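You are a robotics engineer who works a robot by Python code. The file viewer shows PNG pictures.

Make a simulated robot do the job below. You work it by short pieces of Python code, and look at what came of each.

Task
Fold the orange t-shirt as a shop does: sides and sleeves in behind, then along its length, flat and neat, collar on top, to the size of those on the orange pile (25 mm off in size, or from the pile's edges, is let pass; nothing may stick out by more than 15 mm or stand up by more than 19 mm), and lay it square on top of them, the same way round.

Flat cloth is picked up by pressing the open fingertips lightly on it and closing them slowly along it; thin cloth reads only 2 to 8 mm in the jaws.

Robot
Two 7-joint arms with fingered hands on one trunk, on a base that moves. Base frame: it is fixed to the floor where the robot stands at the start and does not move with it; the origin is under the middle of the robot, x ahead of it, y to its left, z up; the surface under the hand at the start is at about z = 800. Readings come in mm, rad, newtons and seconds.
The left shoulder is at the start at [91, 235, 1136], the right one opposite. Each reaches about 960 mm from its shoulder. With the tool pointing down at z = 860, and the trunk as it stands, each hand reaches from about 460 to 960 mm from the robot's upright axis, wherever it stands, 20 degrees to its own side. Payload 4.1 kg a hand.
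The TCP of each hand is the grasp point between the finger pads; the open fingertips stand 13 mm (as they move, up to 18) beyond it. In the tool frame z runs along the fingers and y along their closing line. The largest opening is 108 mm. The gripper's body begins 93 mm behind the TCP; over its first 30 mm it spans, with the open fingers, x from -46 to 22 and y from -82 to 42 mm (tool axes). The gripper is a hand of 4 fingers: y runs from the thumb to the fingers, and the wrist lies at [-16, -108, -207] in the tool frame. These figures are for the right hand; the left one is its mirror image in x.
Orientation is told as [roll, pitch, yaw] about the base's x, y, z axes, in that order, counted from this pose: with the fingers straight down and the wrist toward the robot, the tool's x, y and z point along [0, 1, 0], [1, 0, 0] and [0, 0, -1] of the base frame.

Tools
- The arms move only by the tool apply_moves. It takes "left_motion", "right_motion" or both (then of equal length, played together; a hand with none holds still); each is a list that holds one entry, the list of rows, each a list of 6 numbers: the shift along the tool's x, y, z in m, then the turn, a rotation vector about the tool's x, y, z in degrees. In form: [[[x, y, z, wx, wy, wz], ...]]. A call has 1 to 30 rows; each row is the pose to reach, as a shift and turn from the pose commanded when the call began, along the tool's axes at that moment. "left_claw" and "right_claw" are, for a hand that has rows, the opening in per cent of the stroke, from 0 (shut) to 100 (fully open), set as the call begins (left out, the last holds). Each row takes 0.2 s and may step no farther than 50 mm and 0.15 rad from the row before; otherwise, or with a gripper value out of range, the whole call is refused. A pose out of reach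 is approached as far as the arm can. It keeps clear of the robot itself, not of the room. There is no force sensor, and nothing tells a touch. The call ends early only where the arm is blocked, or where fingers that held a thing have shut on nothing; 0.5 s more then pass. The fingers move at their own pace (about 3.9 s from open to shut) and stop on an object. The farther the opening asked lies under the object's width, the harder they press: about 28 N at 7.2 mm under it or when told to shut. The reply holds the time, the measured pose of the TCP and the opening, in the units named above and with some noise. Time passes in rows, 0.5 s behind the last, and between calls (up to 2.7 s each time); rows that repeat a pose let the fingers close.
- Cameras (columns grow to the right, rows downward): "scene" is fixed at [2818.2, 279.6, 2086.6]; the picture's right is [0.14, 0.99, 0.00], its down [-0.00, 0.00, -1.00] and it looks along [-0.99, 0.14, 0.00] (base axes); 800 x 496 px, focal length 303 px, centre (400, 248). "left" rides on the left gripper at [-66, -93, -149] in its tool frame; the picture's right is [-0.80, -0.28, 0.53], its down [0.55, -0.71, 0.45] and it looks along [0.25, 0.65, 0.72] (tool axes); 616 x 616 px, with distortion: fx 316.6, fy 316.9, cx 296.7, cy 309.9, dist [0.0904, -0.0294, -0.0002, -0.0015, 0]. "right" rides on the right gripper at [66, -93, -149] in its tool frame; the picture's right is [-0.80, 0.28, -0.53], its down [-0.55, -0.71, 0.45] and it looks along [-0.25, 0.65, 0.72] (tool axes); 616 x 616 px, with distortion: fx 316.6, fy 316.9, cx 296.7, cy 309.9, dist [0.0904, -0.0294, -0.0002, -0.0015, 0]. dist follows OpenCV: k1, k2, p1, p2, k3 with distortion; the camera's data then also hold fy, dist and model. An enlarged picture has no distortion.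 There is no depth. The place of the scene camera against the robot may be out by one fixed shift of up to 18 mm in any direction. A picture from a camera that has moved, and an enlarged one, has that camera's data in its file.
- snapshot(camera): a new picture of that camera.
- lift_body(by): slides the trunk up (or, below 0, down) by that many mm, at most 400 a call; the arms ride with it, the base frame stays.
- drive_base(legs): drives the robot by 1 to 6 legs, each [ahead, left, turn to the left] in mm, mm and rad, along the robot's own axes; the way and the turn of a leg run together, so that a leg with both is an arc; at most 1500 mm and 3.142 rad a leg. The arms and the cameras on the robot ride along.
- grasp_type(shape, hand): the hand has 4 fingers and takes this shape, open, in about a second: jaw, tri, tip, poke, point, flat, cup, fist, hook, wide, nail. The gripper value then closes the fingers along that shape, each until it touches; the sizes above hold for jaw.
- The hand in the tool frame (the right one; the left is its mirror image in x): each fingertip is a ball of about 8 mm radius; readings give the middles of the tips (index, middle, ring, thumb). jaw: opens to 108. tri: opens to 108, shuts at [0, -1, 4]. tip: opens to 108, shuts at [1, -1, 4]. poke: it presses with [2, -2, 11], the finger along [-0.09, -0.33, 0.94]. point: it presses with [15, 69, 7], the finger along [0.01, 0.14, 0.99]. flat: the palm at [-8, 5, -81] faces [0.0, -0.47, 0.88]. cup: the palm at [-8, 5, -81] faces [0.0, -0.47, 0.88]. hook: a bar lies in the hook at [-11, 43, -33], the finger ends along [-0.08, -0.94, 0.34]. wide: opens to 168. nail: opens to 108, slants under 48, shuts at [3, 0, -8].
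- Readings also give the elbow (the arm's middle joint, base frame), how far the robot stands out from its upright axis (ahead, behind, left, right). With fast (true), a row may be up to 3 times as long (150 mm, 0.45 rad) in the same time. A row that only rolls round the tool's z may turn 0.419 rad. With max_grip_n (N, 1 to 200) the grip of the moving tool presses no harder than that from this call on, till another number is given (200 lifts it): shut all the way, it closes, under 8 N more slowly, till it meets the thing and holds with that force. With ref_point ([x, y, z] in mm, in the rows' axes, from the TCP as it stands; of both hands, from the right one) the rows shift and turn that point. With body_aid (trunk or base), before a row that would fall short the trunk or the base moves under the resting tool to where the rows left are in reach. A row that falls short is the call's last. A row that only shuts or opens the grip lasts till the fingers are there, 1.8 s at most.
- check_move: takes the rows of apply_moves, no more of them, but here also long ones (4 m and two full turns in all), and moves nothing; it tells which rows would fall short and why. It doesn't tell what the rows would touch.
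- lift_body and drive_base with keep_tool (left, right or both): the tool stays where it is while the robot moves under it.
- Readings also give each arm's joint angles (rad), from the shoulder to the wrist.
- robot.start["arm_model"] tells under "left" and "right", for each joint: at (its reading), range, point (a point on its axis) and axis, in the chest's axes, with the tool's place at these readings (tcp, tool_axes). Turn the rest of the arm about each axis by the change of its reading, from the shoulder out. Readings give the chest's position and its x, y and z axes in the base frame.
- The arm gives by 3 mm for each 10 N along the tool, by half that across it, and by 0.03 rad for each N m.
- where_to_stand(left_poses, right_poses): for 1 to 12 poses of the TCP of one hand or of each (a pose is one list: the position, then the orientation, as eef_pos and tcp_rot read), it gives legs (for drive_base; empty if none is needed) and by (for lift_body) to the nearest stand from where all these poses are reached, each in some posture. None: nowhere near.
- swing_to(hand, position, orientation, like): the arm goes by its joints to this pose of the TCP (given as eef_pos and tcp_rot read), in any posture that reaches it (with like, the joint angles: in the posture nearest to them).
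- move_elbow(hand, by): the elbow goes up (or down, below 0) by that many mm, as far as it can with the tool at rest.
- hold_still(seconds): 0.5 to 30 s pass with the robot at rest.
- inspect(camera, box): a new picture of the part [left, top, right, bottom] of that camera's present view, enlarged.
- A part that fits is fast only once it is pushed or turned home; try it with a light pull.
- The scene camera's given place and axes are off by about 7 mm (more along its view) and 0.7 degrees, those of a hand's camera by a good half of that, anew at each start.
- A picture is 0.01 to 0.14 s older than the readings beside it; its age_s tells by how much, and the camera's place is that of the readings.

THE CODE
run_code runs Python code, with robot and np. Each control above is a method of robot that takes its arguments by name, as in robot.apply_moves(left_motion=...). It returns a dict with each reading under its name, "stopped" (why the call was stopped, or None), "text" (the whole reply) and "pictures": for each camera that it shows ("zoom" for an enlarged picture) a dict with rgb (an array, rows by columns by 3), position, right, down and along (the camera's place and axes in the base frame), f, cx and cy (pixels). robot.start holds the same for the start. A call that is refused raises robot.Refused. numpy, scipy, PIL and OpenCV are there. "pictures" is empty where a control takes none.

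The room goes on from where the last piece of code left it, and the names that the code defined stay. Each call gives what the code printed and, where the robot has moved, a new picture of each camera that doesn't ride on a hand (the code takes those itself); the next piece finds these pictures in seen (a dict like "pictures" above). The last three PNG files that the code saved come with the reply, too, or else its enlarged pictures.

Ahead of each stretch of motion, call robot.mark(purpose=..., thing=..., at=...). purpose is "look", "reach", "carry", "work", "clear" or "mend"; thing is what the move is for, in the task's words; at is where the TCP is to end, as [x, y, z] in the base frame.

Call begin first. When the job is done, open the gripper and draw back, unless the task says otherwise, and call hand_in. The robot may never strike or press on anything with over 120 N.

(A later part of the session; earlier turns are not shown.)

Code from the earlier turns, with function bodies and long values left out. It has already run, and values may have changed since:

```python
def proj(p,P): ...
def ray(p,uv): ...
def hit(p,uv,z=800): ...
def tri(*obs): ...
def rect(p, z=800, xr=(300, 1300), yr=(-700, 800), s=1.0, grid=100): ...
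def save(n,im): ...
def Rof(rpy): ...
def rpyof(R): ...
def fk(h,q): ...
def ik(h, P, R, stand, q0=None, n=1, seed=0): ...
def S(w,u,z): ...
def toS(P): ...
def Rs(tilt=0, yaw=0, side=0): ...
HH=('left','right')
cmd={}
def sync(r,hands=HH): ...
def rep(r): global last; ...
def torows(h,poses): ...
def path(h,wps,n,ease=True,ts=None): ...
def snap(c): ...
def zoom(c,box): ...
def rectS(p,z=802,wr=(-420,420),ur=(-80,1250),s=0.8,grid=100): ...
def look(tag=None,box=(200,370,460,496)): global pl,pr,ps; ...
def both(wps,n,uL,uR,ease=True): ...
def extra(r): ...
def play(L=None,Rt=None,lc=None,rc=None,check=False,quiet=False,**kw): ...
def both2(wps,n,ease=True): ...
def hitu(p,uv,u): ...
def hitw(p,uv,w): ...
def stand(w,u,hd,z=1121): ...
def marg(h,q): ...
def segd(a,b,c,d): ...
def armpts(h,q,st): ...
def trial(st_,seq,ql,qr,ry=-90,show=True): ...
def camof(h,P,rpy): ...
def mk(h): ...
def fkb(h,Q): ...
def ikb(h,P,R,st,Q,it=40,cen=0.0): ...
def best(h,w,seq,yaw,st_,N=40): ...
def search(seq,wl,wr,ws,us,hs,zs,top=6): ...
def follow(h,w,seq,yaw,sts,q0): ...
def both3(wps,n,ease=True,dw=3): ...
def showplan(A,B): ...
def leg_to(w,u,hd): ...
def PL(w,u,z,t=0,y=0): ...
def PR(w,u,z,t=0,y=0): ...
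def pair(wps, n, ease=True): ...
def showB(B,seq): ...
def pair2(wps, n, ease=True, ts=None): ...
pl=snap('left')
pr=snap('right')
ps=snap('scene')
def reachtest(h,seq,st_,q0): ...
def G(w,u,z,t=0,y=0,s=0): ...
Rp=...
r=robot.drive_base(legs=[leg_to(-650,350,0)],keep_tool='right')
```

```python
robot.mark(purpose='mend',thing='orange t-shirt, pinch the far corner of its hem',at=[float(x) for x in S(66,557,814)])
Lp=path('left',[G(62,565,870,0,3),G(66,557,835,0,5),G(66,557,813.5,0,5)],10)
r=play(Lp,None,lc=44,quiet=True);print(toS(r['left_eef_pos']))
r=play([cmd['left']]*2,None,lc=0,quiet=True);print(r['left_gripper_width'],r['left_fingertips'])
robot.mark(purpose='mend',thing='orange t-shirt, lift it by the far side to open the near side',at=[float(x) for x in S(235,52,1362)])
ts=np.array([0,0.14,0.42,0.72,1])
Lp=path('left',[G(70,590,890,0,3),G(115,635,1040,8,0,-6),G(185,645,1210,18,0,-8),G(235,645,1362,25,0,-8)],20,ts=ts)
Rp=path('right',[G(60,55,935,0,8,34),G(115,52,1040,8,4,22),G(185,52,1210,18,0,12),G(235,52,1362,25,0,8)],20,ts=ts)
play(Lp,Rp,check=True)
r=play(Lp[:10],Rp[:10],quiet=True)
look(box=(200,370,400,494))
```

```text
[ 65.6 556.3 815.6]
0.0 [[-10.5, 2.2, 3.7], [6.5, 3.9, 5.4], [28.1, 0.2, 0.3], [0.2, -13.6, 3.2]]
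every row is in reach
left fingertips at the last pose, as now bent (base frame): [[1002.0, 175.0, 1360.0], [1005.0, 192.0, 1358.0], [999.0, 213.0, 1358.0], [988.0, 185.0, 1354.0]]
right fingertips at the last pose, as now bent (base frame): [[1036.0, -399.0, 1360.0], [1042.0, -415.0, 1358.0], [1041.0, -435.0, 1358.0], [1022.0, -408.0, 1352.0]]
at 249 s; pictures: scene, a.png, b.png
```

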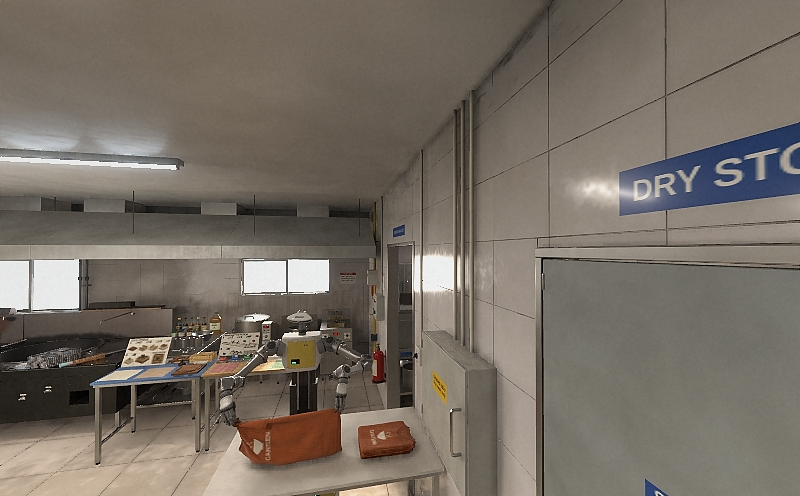

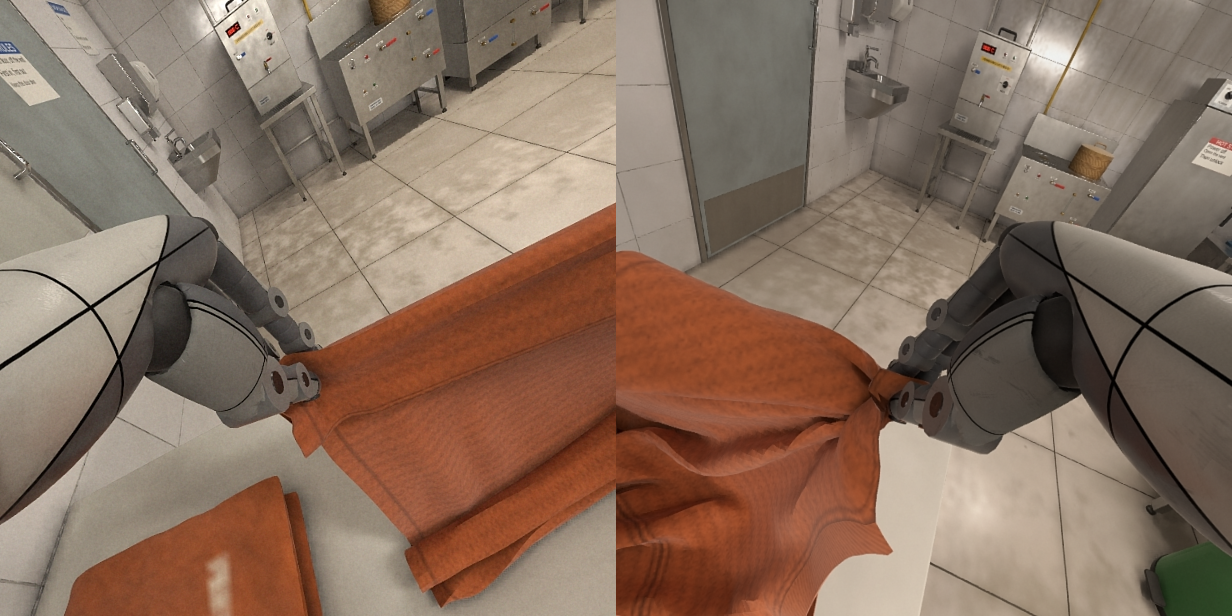

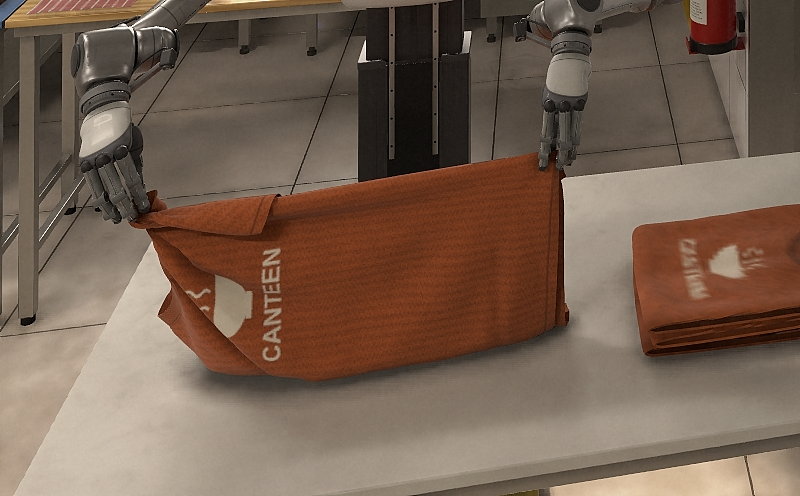

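```python
r=play(Lp[10:],Rp[10:])
look(box=(190,350,400,480))
z1=zoom('right',[60,250,400,590]);save('c',z1['rgb'])
```

```text
t 253.6 stopped None base [135.7, -164.5, 0.063] chest z 1279.4
left S [ 234.4  643.5 1363. ] err [-0.5 -1.5  1. ] rot [-0.147, -0.431, 0.061] w 0.0 elbow [517.0, 301.0, 1340.0]
   tips [[-10.9, 5.1, 4.6], [13.7, 3.4, 4.6], [28.3, -1.4, 0.7], [-1.1, -9.7, 3.5]] q [1.443, 0.932, -0.829, 1.279, 0.993, -1.033, 0.691]
right S [ 235.    53.6 1363.1] err [-0.1  1.6  1.1] rot [0.145, -0.433, 0.065] w 0.0 elbow [595.0, -536.0, 1287.0]
   tips [[8.9, -1.4, 2.0], [-8.9, 3.9, 5.7], [-26.6, -0.5, -0.2], [0.0, -15.5, 3.4]] q [1.325, 0.759, -0.424, 1.237, 0.777, -1.225, 0.494]
at 255 s; pictures: scene, a.png, b.png, c.png
```

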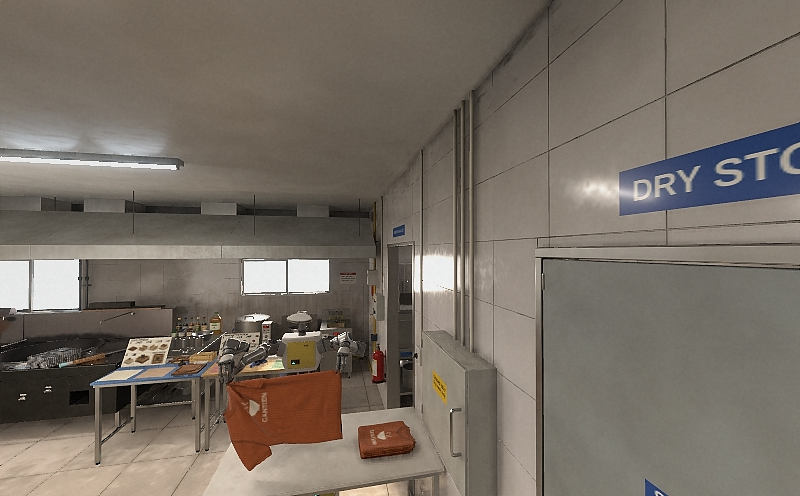

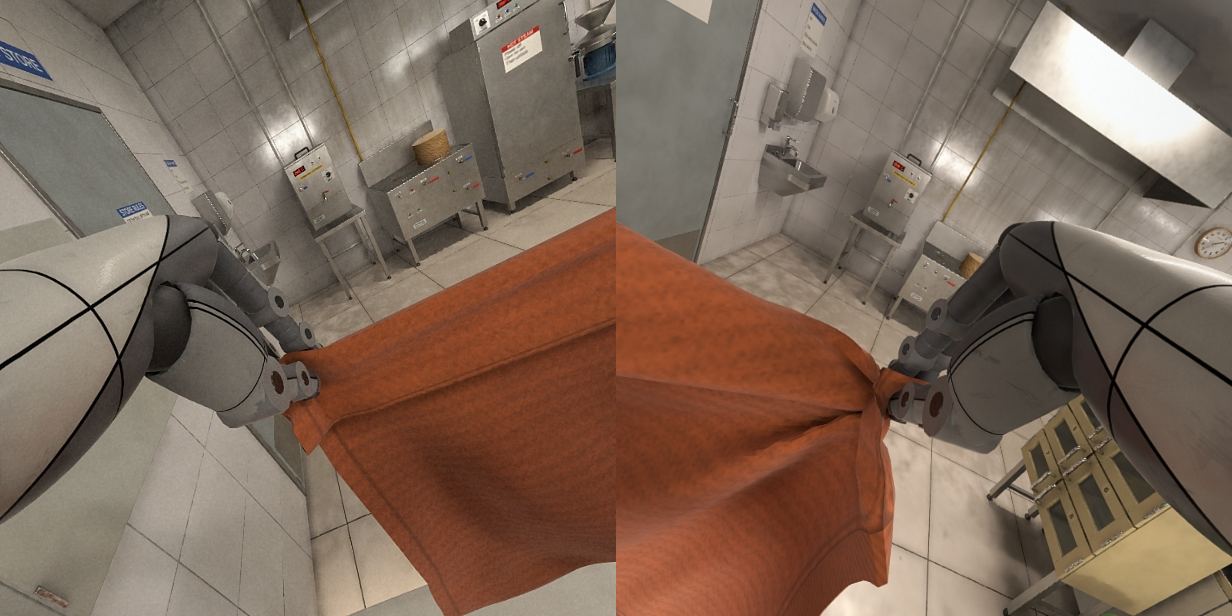

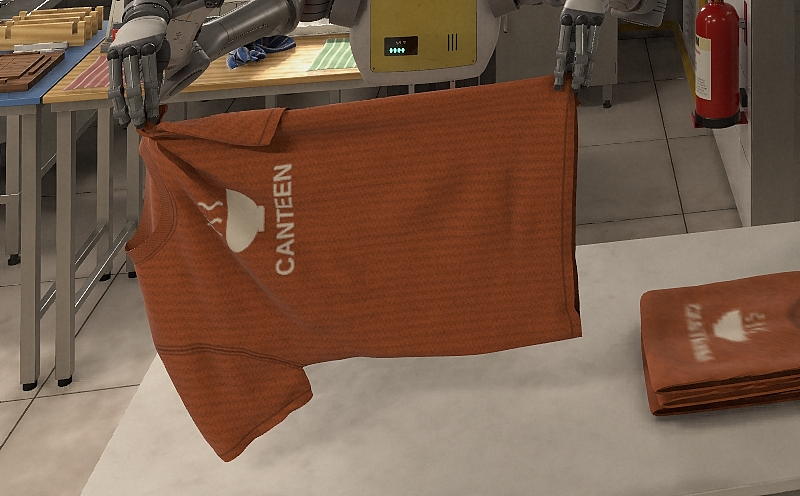

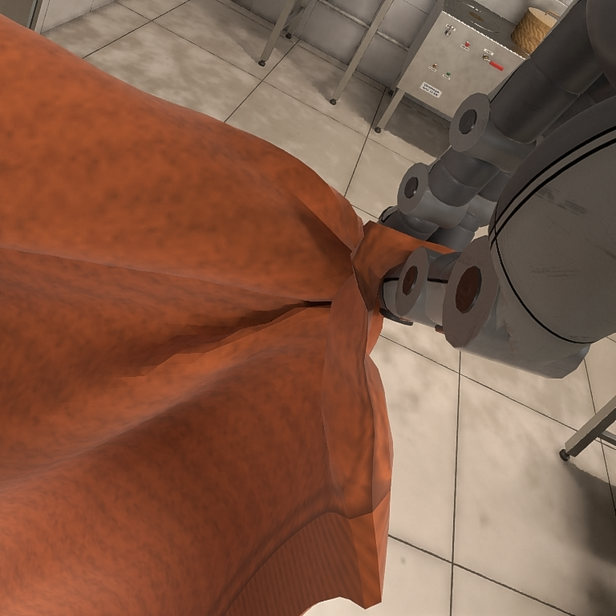

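```python
for nm,uv in [('sleeve tip',(228,462)),('sleeve low',(312,400)),('underarm',(303,366)),('hem corner',(582,336)),('collar',(126,247)),('sh',(162,350))]:
    print(nm,hitw(ps,uv,240),hitw(ps,uv,270))
robot.mark(purpose='mend',thing='orange t-shirt, lay it face up with one side open',at=[float(x) for x in S(-255,55,830)])
wp=[(228,1335,25),(190,1280,26),(90,1175,28),(-90,995,34),(-255,830,45)]
d=np.linalg.norm(np.diff(np.array([(235,1362)]+[x[:2] for x in wp],float),axis=0),axis=1);ts=np.r_[0,np.cumsum(d)]/d.sum()
Lp=path('left',[G(w,643,z,t,0,-s) for (w,z,t),s in zip(wp,(8,7,6,3,0))],27,ts=ts)
Rp=path('right',[G(w,54,z,t,0,s) for (w,z,t),s in zip(wp,(8,7,6,3,0))],27,ts=ts)
play(Lp,Rp,check=True)
```

```text
sleeve tip [240.  155.4 859. ] [270.  163.1 879.3]
sleeve low [240.  269.8 933. ] [270.  275.6 952.1]
underarm [240.  257.3 984.6] [ 270.   263.3 1002.8]
hem corner [240.  660.5 977.5] [270.  659.9 995.8]
collar [ 240.    19.8 1185.6] [ 270.    29.8 1200.4]
sh [ 240.    67.2 1032.6] [ 270.    76.5 1050. ]
every row is in reach
left fingertips at the last pose, as now bent (base frame): [[518.0, 142.0, 829.0], [515.0, 167.0, 829.0], [507.0, 181.0, 828.0], [506.0, 151.0, 821.0]]
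right fingertips at the last pose, as now bent (base frame): [[548.0, -428.0, 827.0], [555.0, -444.0, 828.0], [549.0, -464.0, 830.0], [538.0, -437.0, 816.0]]
at 255 s; pictures: scene
```

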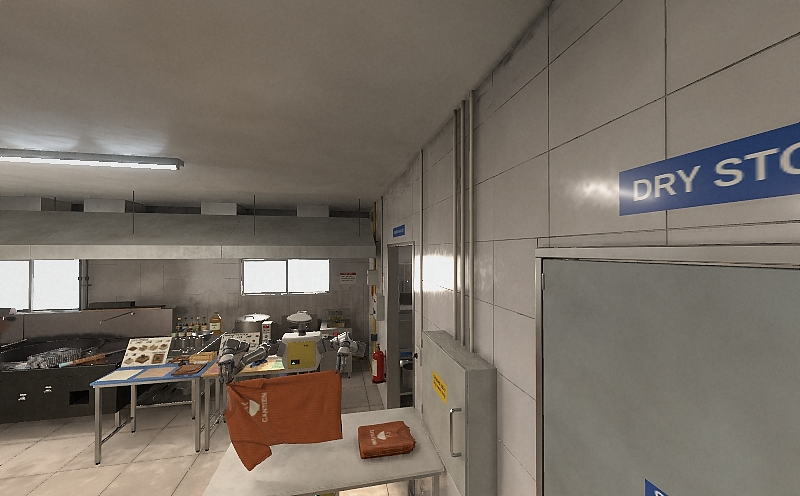

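```python
wp=[(234,1325,25),(218,1285,26),(120,1178,28),(-80,992,34),(-262,834,45)]
d=np.linalg.norm(np.diff(np.array([(235,1362)]+[x[:2] for x in wp],float),axis=0),axis=1);ts=np.r_[0,np.cumsum(d)]/d.sum()
Lp=path('left',[G(w,643,z,t,0,-s) for (w,z,t),s in zip(wp,(8,7,6,3,0))],27,ts=ts)
Rp=path('right',[G(w,54,z,t,0,s) for (w,z,t),s in zip(wp,(8,7,6,3,0))],27,ts=ts)
r=play(Lp,Rp)
look(box=(200,390,380,496))
```

```text
t 261.2 stopped None base [135.7, -164.5, 0.063] chest z 1281.9
left S [-261.8  642.9  835.1] err [ 0.2 -0.1  1.1] rot [0.0, -0.787, 0.063] w 0.0 elbow [31.0, 330.0, 1033.0]
   tips [[-10.7, 6.2, 5.0], [13.4, 3.1, 4.2], [28.3, -1.4, 0.7], [-1.2, -8.5, 2.7]] q [-0.463, 0.82, -0.606, 1.944, -1.609, -0.695, 2.182]
right S [-261.8   56.1  836.5] err [0.1 2.1 2.5] rot [-0.003, -0.789, 0.068] w 0.0 elbow [-5.0, -413.0, 966.0]
   tips [[8.9, -1.4, 2.0], [-8.7, 4.5, 5.5], [-26.6, -0.5, -0.2], [0.0, -15.5, 3.4]] q [-0.684, 0.063, -0.106, 2.011, -0.688, 0.112, 0.723]
at 262 s; pictures: scene, a.png, b.png
```

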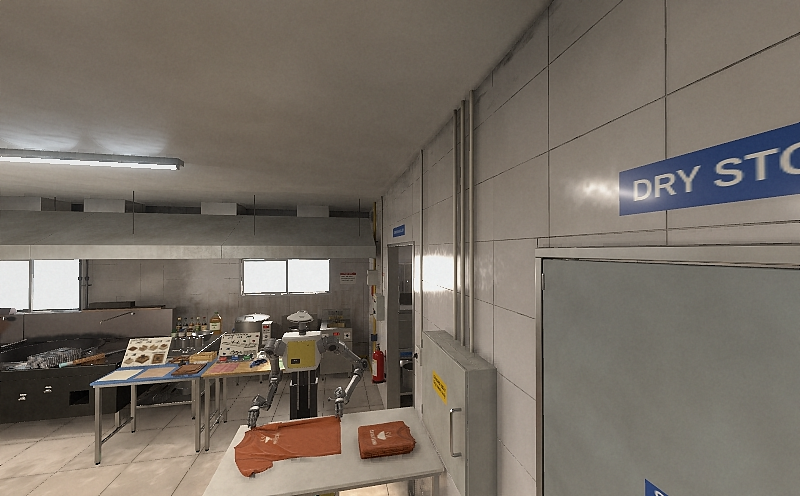

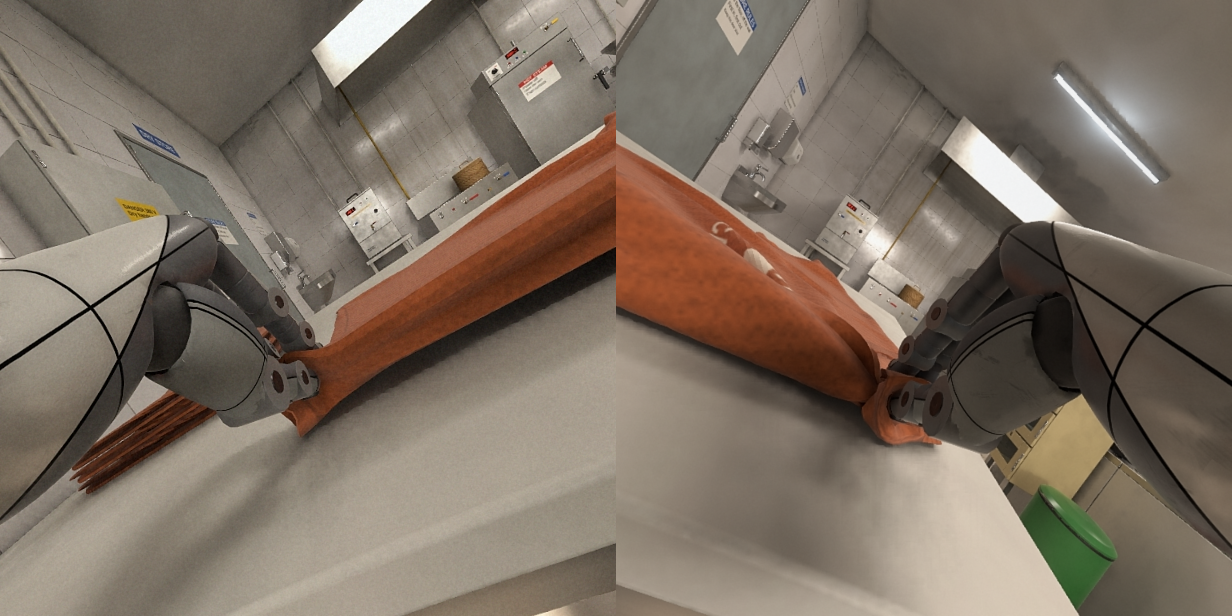

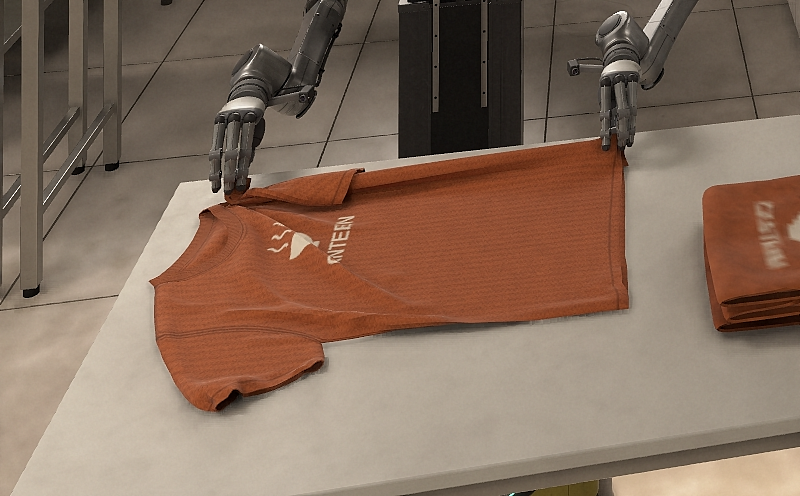

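```python
robot.mark(purpose='mend',thing='orange t-shirt, let go and reach its first fold line',at=[float(x) for x in S(-60,30,950)])
Lp=path('left',[G(-282,645,858,43),G(-275,646,915,32),G(-170,645,965,12),G(-60,640,950,0)],15)
Rp=path('right',[G(-282,50,858,43),G(-275,46,915,32),G(-170,38,965,12),G(-60,30,950,0)],15)
Lc=[cmd['left']]*3+Lp;Rc=[cmd['right']]*3+Rp
play(Lc,Rc,check=True)
r=play(Lc[:8],Rc[:8],lc=26,rc=26,quiet=True)
r=play(Lc[8:],Rc[8:],lc=46,rc=46)
look(box=(200,390,380,496))
save('c',np.vstack([rectS(ps,z=804,wr=(-340,280),ur=(-70,730),s=1.1,grid=50)]))
```

```text
every row is in reach
left fingertips at the last pose, as now bent (base frame): [[712.0, 151.0, 945.0], [707.0, 176.0, 945.0], [702.0, 190.0, 950.0], [697.0, 161.0, 947.0]]
right fingertips at the last pose, as now bent (base frame): [[742.0, -439.0, 947.0], [749.0, -456.0, 944.0], [745.0, -475.0, 950.0], [728.0, -449.0, 947.0]]
t 270.5 stopped None base [135.7, -164.5, 0.063] chest z 1282.1
left S [-59.7 640.9 948.8] err [ 0.3  0.9 -1.2] rot [0.0, -0.002, 0.063] w 47.6 elbow [397.0, 411.0, 1300.0]
   tips [[-9.3, 31.6, 3.8], [8.9, 31.4, 5.0], [28.1, 33.1, 0.2], [3.0, -32.3, 3.3]] q [1.19, 1.309, -1.731, 2.175, 0.44, -0.922, 1.658]
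right S [-59.3  29.  949.3] err [ 0.8 -1.  -0.7] rot [0.002, -0.005, 0.066] w 46.6 elbow [399.0, -721.0, 1170.0]
   tips [[7.8, 31.6, 3.9], [-9.8, 33.1, 4.1], [-28.1, 33.1, -0.4], [-2.9, -32.1, 2.0]] q [0.534, 1.204, -0.864, 2.161, 0.557, -1.141, 1.159]
at 270 s; pictures: scene, a.png, b.png, c.png
```

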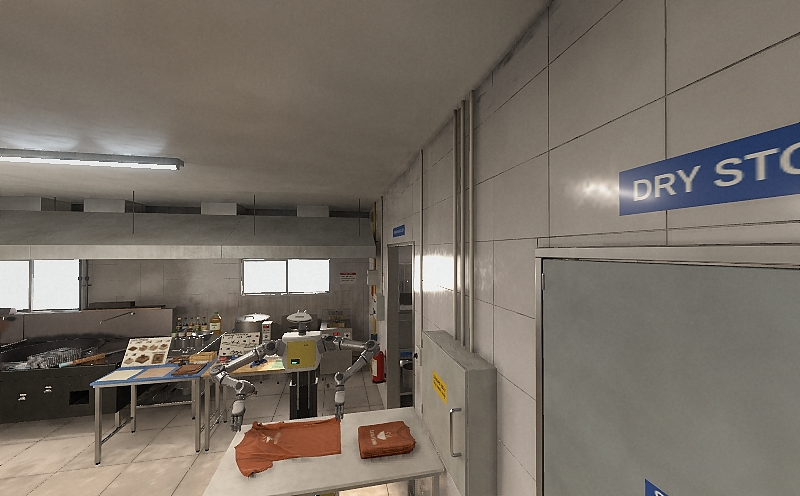

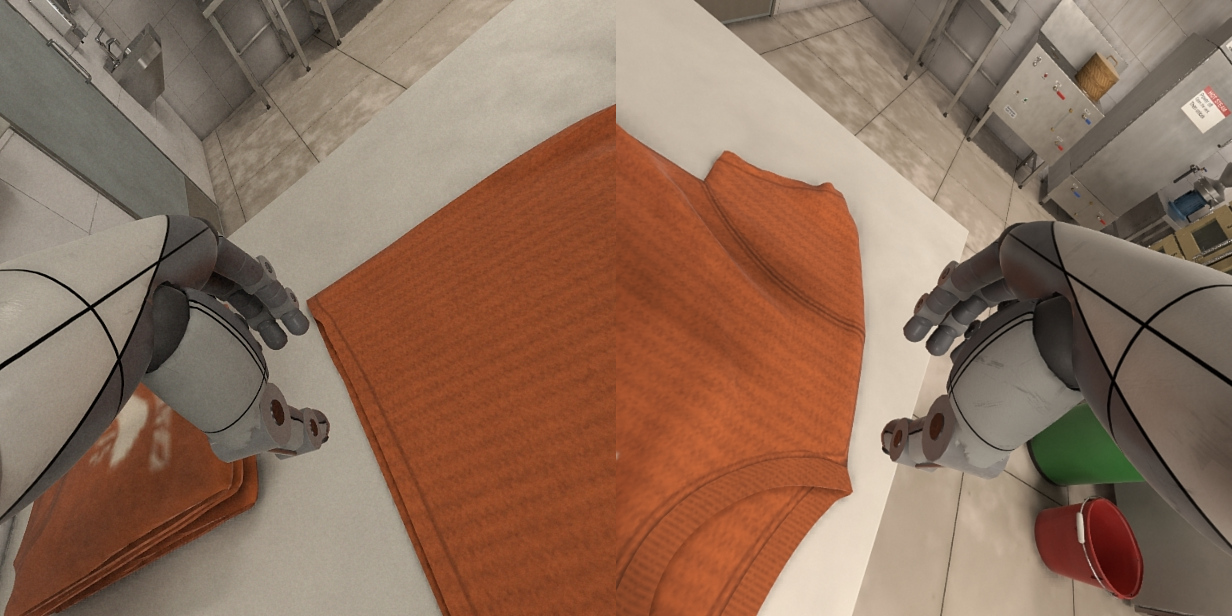

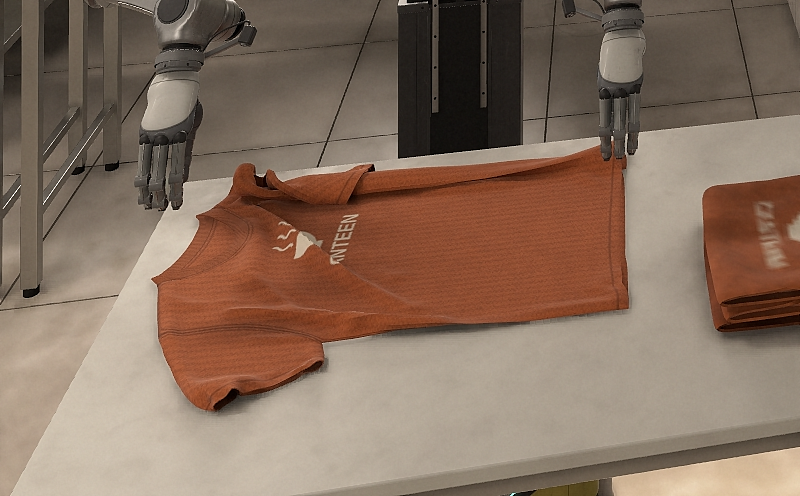

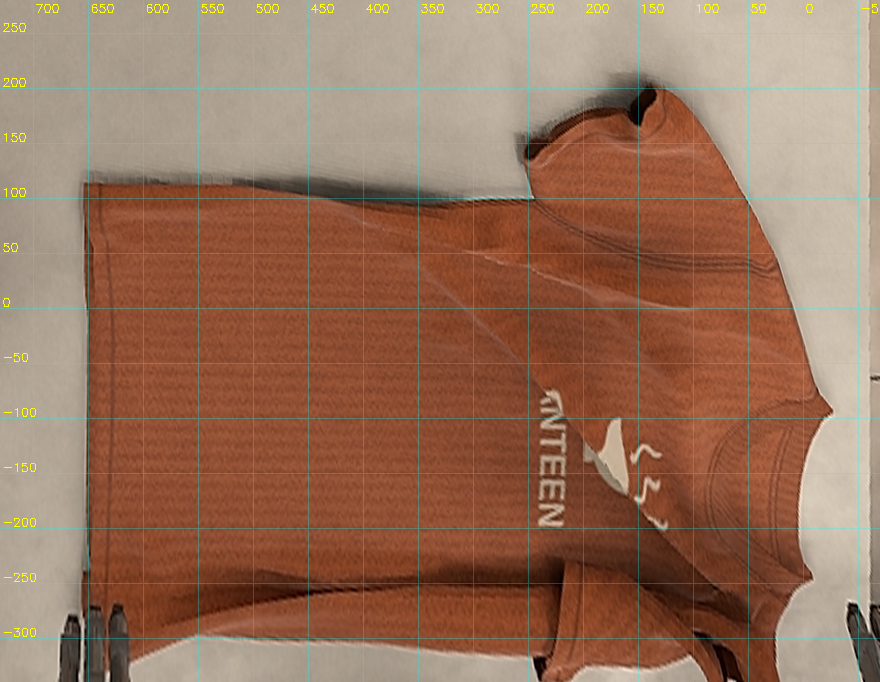

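```python
save('a',rectS(pl,z=803,wr=(-200,200),ur=(400,750),s=2,grid=50))
save('b',rectS(pr,z=803,wr=(-200,250),ur=(-80,330),s=2,grid=50))
for nm,uv in [('hem corner',(307,300)),('hem mid',(380,480)),('side',(480,183))]: print('L',nm,toS(hit(pl,uv,803)))
for nm,uv in [('collar tip',(235,492)),('band/seam',(231,466)),('armhole top',(249,336)),('sleeve tip',(220,186)),('sleeve low',(110,152)),('underarm',(88,181))]: print('R',nm,toS(hit(pr,uv,803)))
```

```text
L hem corner [116.5 658.2 803. ]
L hem mid [-97.5 663.8 803. ]
L side [113.3 430.8 803. ]
R collar tip [-97.  -17.2 803. ]
R band/seam [-81.3  -5.1 803. ]
R armhole top [ 41.2  33.4 803. ]
R sleeve tip [221.5 162.2 803. ]
R sleeve low [149.6 265.6 803. ]
R underarm [ 96.6 252.4 803. ]
at 270 s; pictures: a.png, b.png
```

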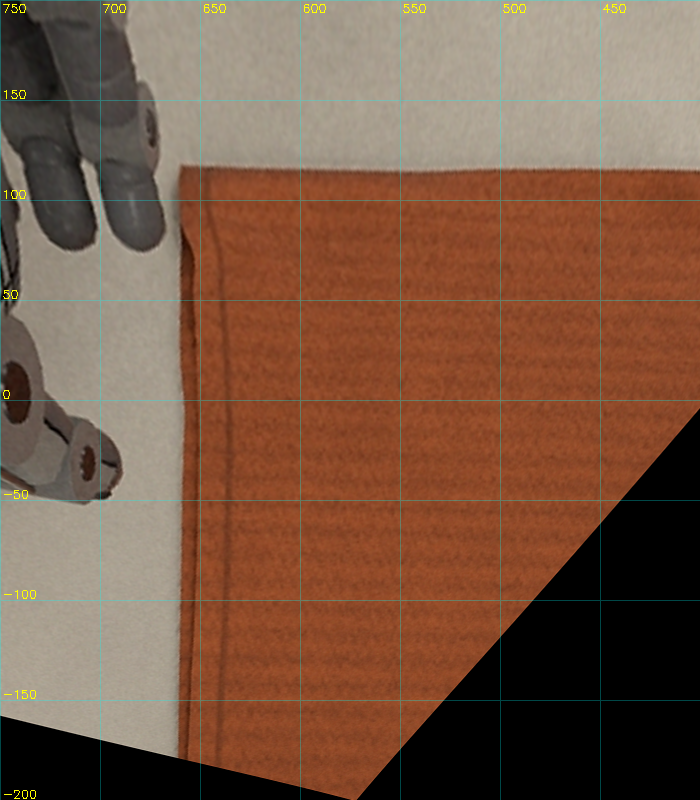

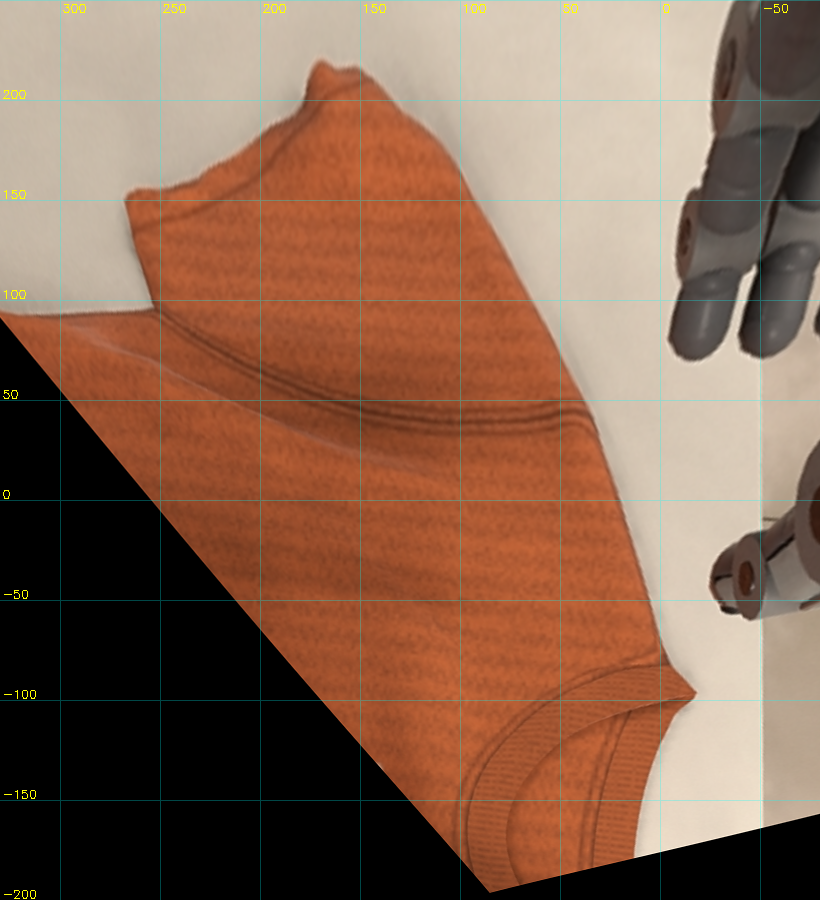

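```python
robot.mark(purpose='work',thing='orange t-shirt, pinch the fold line of the first side',at=[float(x) for x in S(-25,39,812)])
Lp=path('left',[G(-5,632,865),G(3,630,830),G(3,630,812)],9)
Rp=path('right',[G(-30,38,865,0,-3),G(-25,39,830,0,-4.5),G(-25,39,812,0,-4.5)],9)
r=play(Lp,Rp,lc=45,rc=45,quiet=True);print([toS(r[h+'_eef_pos']) for h in HH])
r=play([cmd['left']]*2,[cmd['right']]*2,lc=0,rc=0)
robot.mark(purpose='work',thing='orange t-shirt, fold the first side and sleeve behind',at=[float(x) for x in S(235,42,1365)])
ts=np.array([0,0.12,0.42,0.72,1])
Lp=path('left',[G(3,640,870),G(50,654,1040,5),G(150,655,1215,15),G(235,655,1365,22)],22,ts=ts)
Rp=path('right',[G(-15,38,870,0,-3),G(48,42,1040,5),G(150,41,1215,15),G(235,41,1365,22)],22,ts=ts)
play(Lp,Rp,check=True)
r=play(Lp[:5],Rp[:5],quiet=True)
look(box=(200,390,380,496))
```

```text
[array([  3.9, 631.3, 814.4]), array([-24.9,  38.2, 814.3])]
t 276.0 stopped None base [135.7, -164.5, 0.063] chest z 1282.3
left S [  3.4 629.8 814.6] err [ 0.4 -0.1  2.6] rot [-0.002, -0.003, 0.061] w 0.0 elbow [447.0, 362.0, 1202.0]
   tips [[-9.3, 4.0, 4.9], [14.4, 3.0, 3.7], [28.8, 0.2, -0.1], [-0.1, -12.4, 3.3]] q [1.021, 1.019, -1.728, 1.721, 0.305, -0.745, 1.702]
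right S [-24.4  38.2 814.8] err [ 0.6 -0.7  2.8] rot [-0.002, -0.005, -0.017] w 0.0 elbow [410.0, -666.0, 1081.0]
   tips [[9.0, 4.4, 5.2], [-7.3, 5.2, 4.4], [-27.0, 0.1, 0.4], [-0.1, -10.3, 3.2]] q [0.475, 0.942, -0.958, 1.805, 0.318, -1.014, 1.199]
every row is in reach
left fingertips at the last pose, as now bent (base frame): [[1003.0, 187.0, 1361.0], [1002.0, 210.0, 1362.0], [996.0, 223.0, 1364.0], [989.0, 195.0, 1357.0]]
right fingertips at the last pose, as now bent (base frame): [[1042.0, -409.0, 1362.0], [1044.0, -426.0, 1362.0], [1039.0, -446.0, 1365.0], [1029.0, -418.0, 1358.0]]
at 278 s; pictures: scene, a.png, b.png
```

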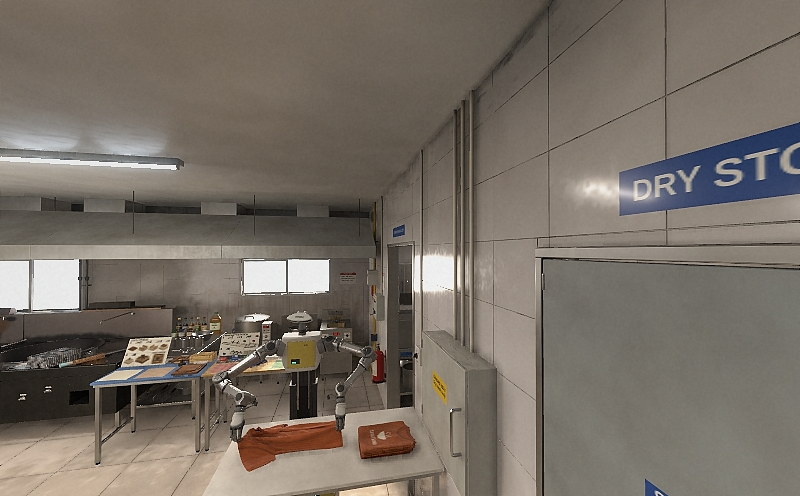

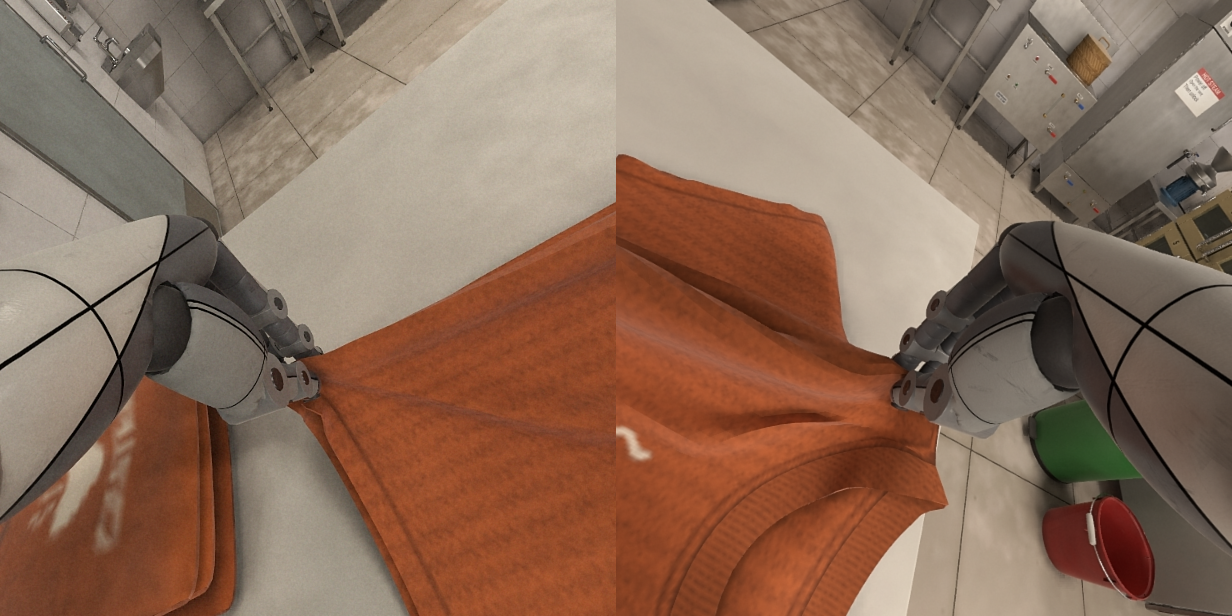

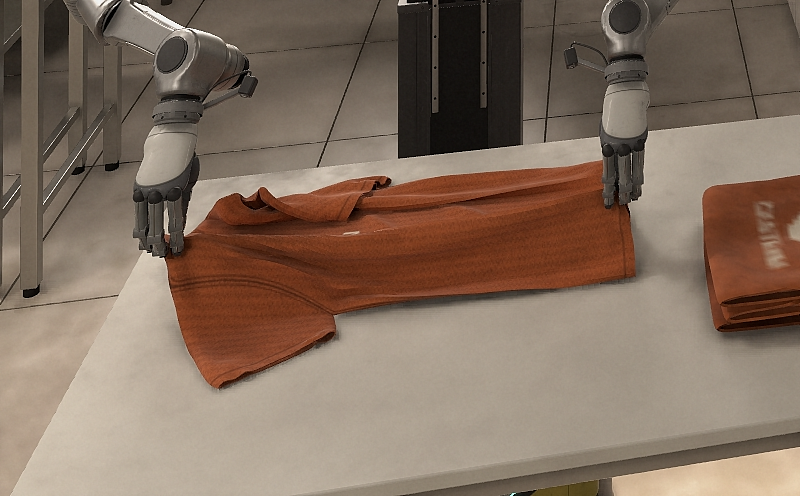

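```python
r=play(Lp[5:],Rp[5:])
look(box=(190,350,400,480))
```

```text
t 282.9 stopped None base [135.7, -164.5, 0.063] chest z 1281.8
left S [ 234.4  656.2 1365. ] err [-0.7  1.2  0. ] rot [0.002, -0.384, 0.066] w 0.0 elbow [488.0, 293.0, 1452.0]
   tips [[-10.2, 3.3, 4.8], [12.1, 0.3, 3.7], [28.8, 0.2, -0.1], [-1.5, -8.9, 3.1]] q [1.831, 1.038, -1.59, 1.279, 1.243, -0.803, 0.874]
right S [ 234.9   40.  1365. ] err [-0.1 -1.   0. ] rot [-0.002, -0.384, 0.063] w 0.0 elbow [581.0, -561.0, 1345.0]
   tips [[8.6, 5.4, 4.8], [-9.7, 5.3, 5.2], [-27.0, 0.1, 0.4], [0.7, -9.0, 2.9]] q [1.461, 0.901, -0.808, 1.229, 0.904, -1.159, 0.616]
at 284 s; pictures: scene, a.png, b.png
```

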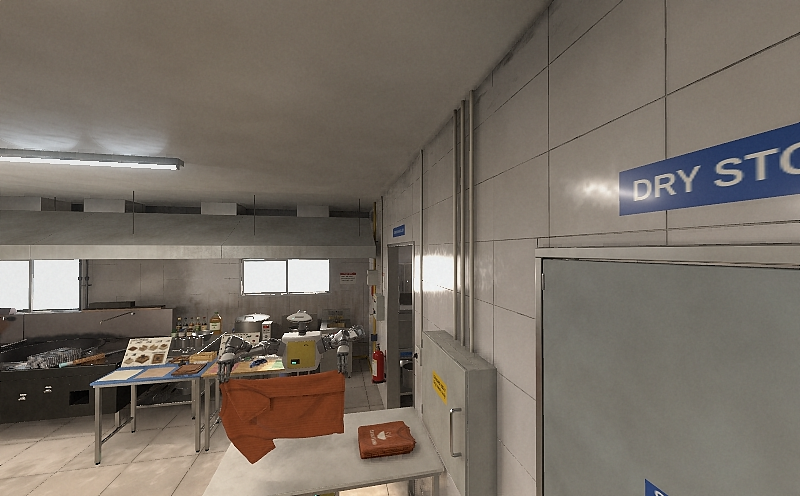

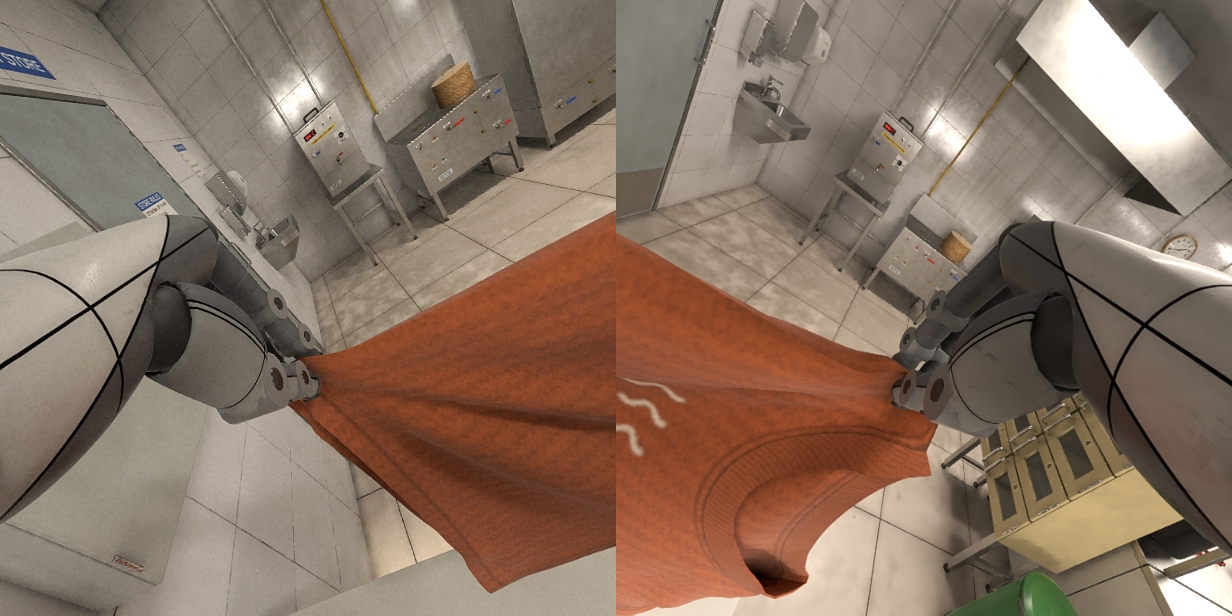

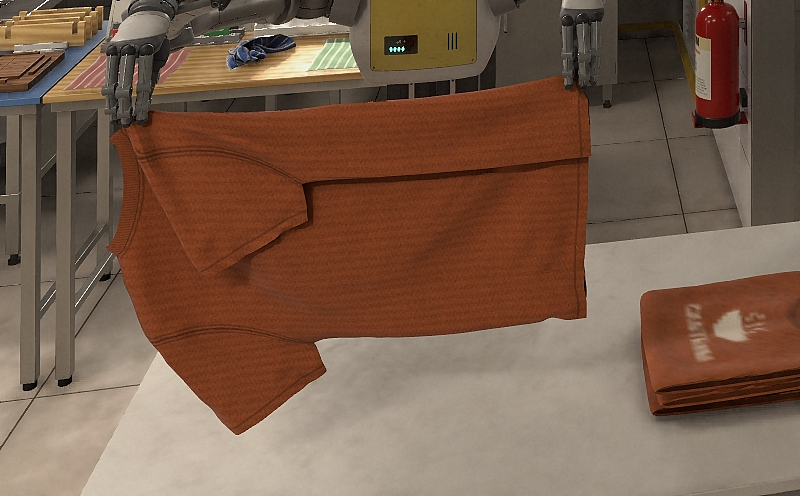

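```python
for nm,uv in [('sleeve tip',(238,435)),('underarm',(315,342)),('hem corner',(586,318))]:
    print(nm,hitw(ps,uv,240),hitw(ps,uv,270))
robot.mark(purpose='work',thing='orange t-shirt, lay it face down with the first side folded in',at=[float(x) for x in S(-262,38,830)])
wp=[(280,1358,28),(308,1330,32),(298,1285,32),(195,1178,32),(-45,985,36),(-200,868,43),(-262,830,46)]
d=np.linalg.norm(np.diff(np.array([(235,1365)]+[x[:2] for x in wp],float),axis=0),axis=1);d[:3]*=1.7;ts=np.r_[0,np.cumsum(d)]/d.sum()
uu=[(657,39),(658,38),(658,38),(658,38),(658,38),(658,38),(657,39)]
Lp=path('left',[G(w,u[0],z,t) for (w,z,t),u in zip(wp,uu)],30,ts=ts)
Rp=path('right',[G(w,u[1],z,t) for (w,z,t),u in zip(wp,uu)],30,ts=ts)
print(max(np.linalg.norm(a[0]-b[0]) for a,b in zip(Lp,Lp[1:])))
play(Lp,Rp,check=True)
```

```text
sleeve tip [240.  168.8 896.2] [270.  176.3 915.9]
underarm [ 240.   273.8 1017.7] [ 270.   279.6 1035.4]
hem corner [ 240.   666.5 1004.4] [ 270.   665.8 1022.3]
43.724362420237384
every row is in reach
left fingertips at the last pose, as now bent (base frame): [[510.0, 157.0, 829.0], [506.0, 178.0, 827.0], [501.0, 194.0, 829.0], [499.0, 165.0, 821.0]]
right fingertips at the last pose, as now bent (base frame): [[548.0, -443.0, 830.0], [549.0, -462.0, 830.0], [543.0, -479.0, 830.0], [537.0, -451.0, 821.0]]
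at 284 s; pictures: scene
```

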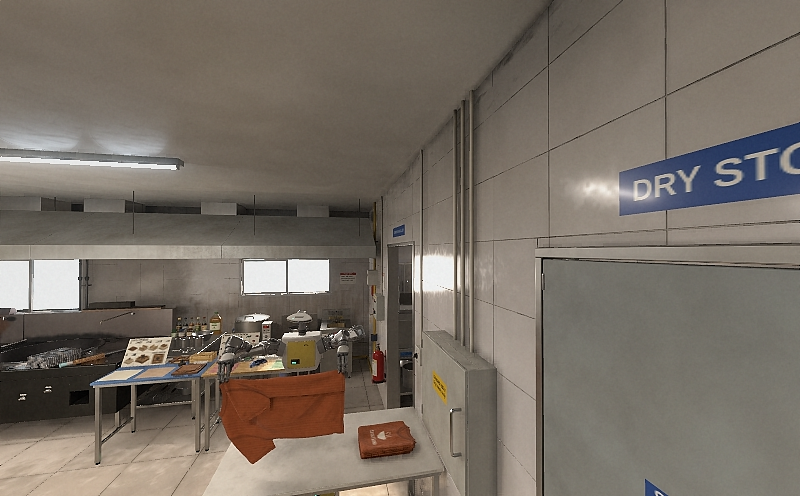

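```python
du=[12,24,30,30,30,30,30]
Lp=path('left',[G(w,u[0]+e,z,t) for (w,z,t),u,e in zip(wp,uu,du)],30,ts=ts)
Rp=path('right',[G(w,u[1]+e,z,t) for (w,z,t),u,e in zip(wp,uu,du)],30,ts=ts)
play(Lp,Rp,check=True)
r=play(Lp,Rp)
look(box=(200,390,380,496))
```

```text
every row is in reach
left fingertips at the last pose, as now bent (base frame): [[508.0, 187.0, 829.0], [504.0, 208.0, 827.0], [499.0, 224.0, 829.0], [497.0, 195.0, 821.0]]
right fingertips at the last pose, as now bent (base frame): [[546.0, -413.0, 830.0], [547.0, -432.0, 830.0], [541.0, -449.0, 830.0], [535.0, -422.0, 821.0]]
t 291.1 stopped None base [135.7, -164.5, 0.063] chest z 1281.5
left S [-262.1  688.6  829.4] err [-0.2  1.6 -0.6] rot [-0.002, -0.798, 0.065] w 0.0 elbow [197.0, 429.0, 1122.0]
   tips [[-10.2, 3.3, 4.8], [12.1, 0.3, 3.7], [28.8, 0.2, -0.1], [-1.5, -8.9, 3.1]] q [0.11, 1.218, -1.461, 1.909, -1.36, -1.309, 2.421]
right S [-261.5   68.5  830.3] err [ 0.5 -0.5  0.3] rot [-0.003, -0.806, 0.066] w 0.0 elbow [99.0, -664.0, 1030.0]
   tips [[8.6, 5.4, 4.8], [-9.9, 4.6, 6.0], [-27.0, 0.1, 0.4], [0.7, -9.0, 2.9]] q [-0.454, 0.815, -0.627, 1.923, -1.648, -0.728, 2.213]
at 291 s; pictures: scene, a.png, b.png
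```

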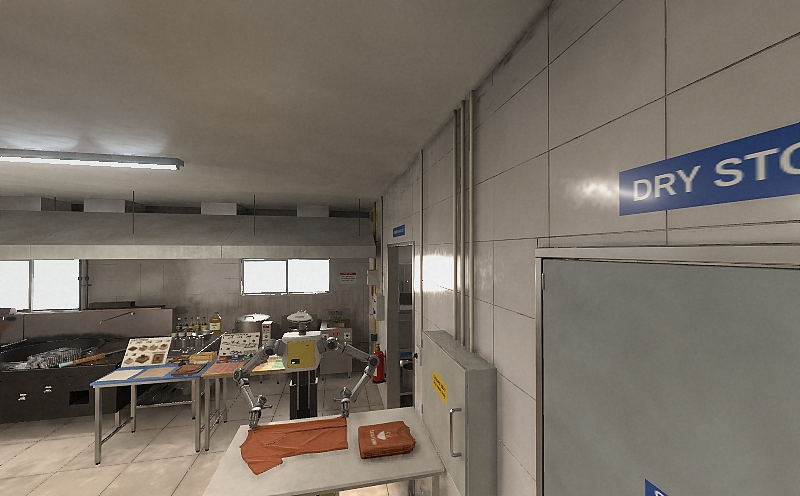

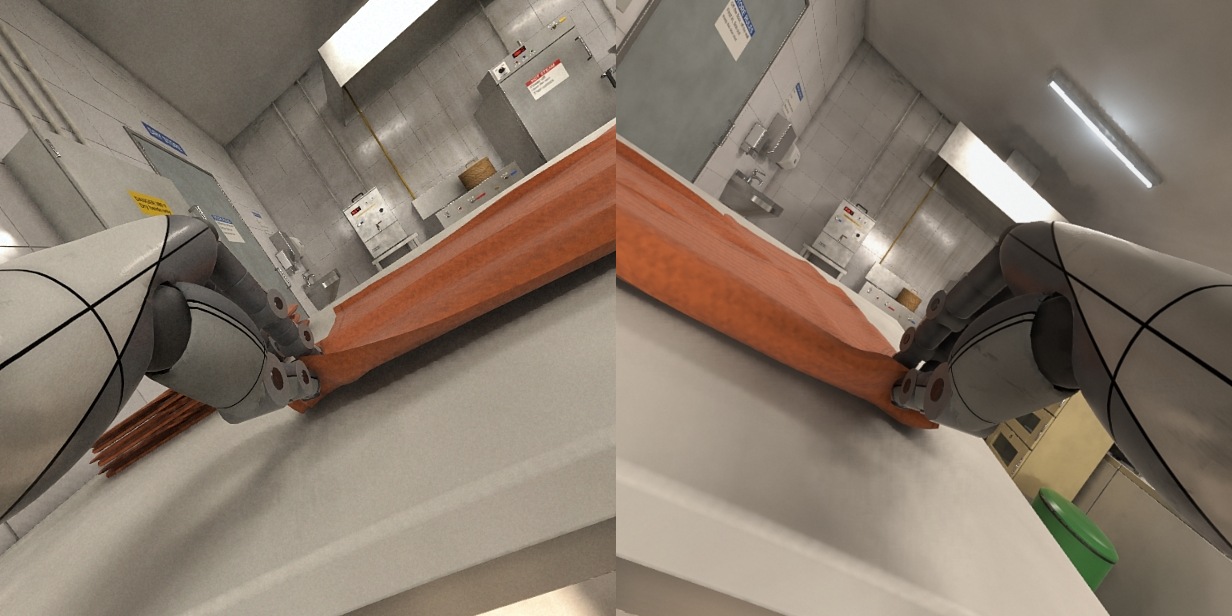

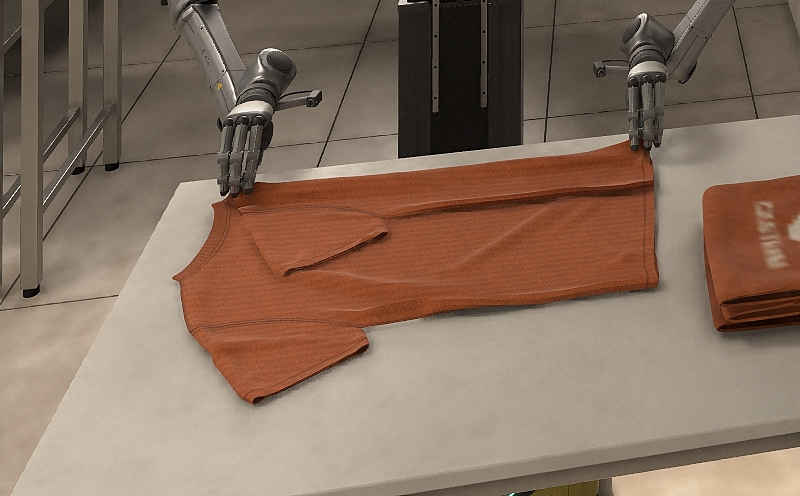

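```python
robot.mark(purpose='clear',thing='orange t-shirt, first side fold',at=[float(x) for x in S(-285,72,900)])
L0=path('left',[G(-263,684,828,48)],2);R0_=path('right',[G(-263,72,828,48)],2)
r=play(L0,R0_,quiet=True)
Lp=path('left',[G(-286,684,848,46),G(-288,684,905,36),G(-180,684,975,14),G(-30,684,970,0)],17)
Rp=path('right',[G(-286,72,848,46),G(-288,72,905,36),G(-150,90,975,14),G(60,130,970,0)],17)
Lc=[cmd['left']]*3+Lp;Rc=[cmd['right']]*3+Rp
print(max(np.linalg.norm(a[0]-b[0]) for a,b in zip(Rp,Rp[1:])))
play(Lc,Rc,check=True)
r=play(Lc[:8],Rc[:8],lc=21,rc=21,quiet=True)
robot.mark(purpose='reach',thing='orange t-shirt, edge of the second side and its sleeve',at=[float(x) for x in S(60,130,970)])
r=play(Lc[8:],Rc[8:],lc=40,rc=40)
look(box=(200,390,380,496))
save('c',np.vstack([rectS(ps,z=804,wr=(-340,280),ur=(-50,750),s=1.1,grid=50)]))
```

```text
39.39993013410366
every row is in reach
left fingertips at the last pose, as now bent (base frame): [[737.0, 198.0, 965.0], [733.0, 220.0, 966.0], [731.0, 236.0, 969.0], [724.0, 206.0, 966.0]]
right fingertips at the last pose, as now bent (base frame): [[861.0, -332.0, 965.0], [863.0, -351.0, 964.0], [859.0, -368.0, 970.0], [848.0, -341.0, 967.0]]
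t 300.9 stopped None base [135.7, -164.5, 0.063] chest z 1282.2
left S [-29.7 685.3 969.8] err [ 0.2  1.3 -0.2] rot [-0.002, -0.003, 0.059] w 39.4 elbow [366.0, 427.0, 1277.0]
   tips [[-7.6, 29.2, 5.2], [9.2, 29.1, 4.7], [28.1, 29.3, 0.5], [2.6, -29.2, 2.5]] q [0.995, 1.353, -1.403, 2.098, 0.611, -0.909, 1.375]
right S [ 60.3 129.8 970. ] err [ 0.3 -0.2  0. ] rot [0.0, 0.0, 0.065] w 42.8 elbow [565.0, -580.0, 1374.0]
   tips [[7.7, 28.6, 4.2], [-9.7, 29.6, 3.5], [-28.2, 30.1, 0.4], [-2.2, -29.7, 3.8]] q [1.637, 0.991, -2.142, 1.836, 0.66, -0.681, 1.817]
at 301 s; pictures: scene, a.png, b.png, c.png
```

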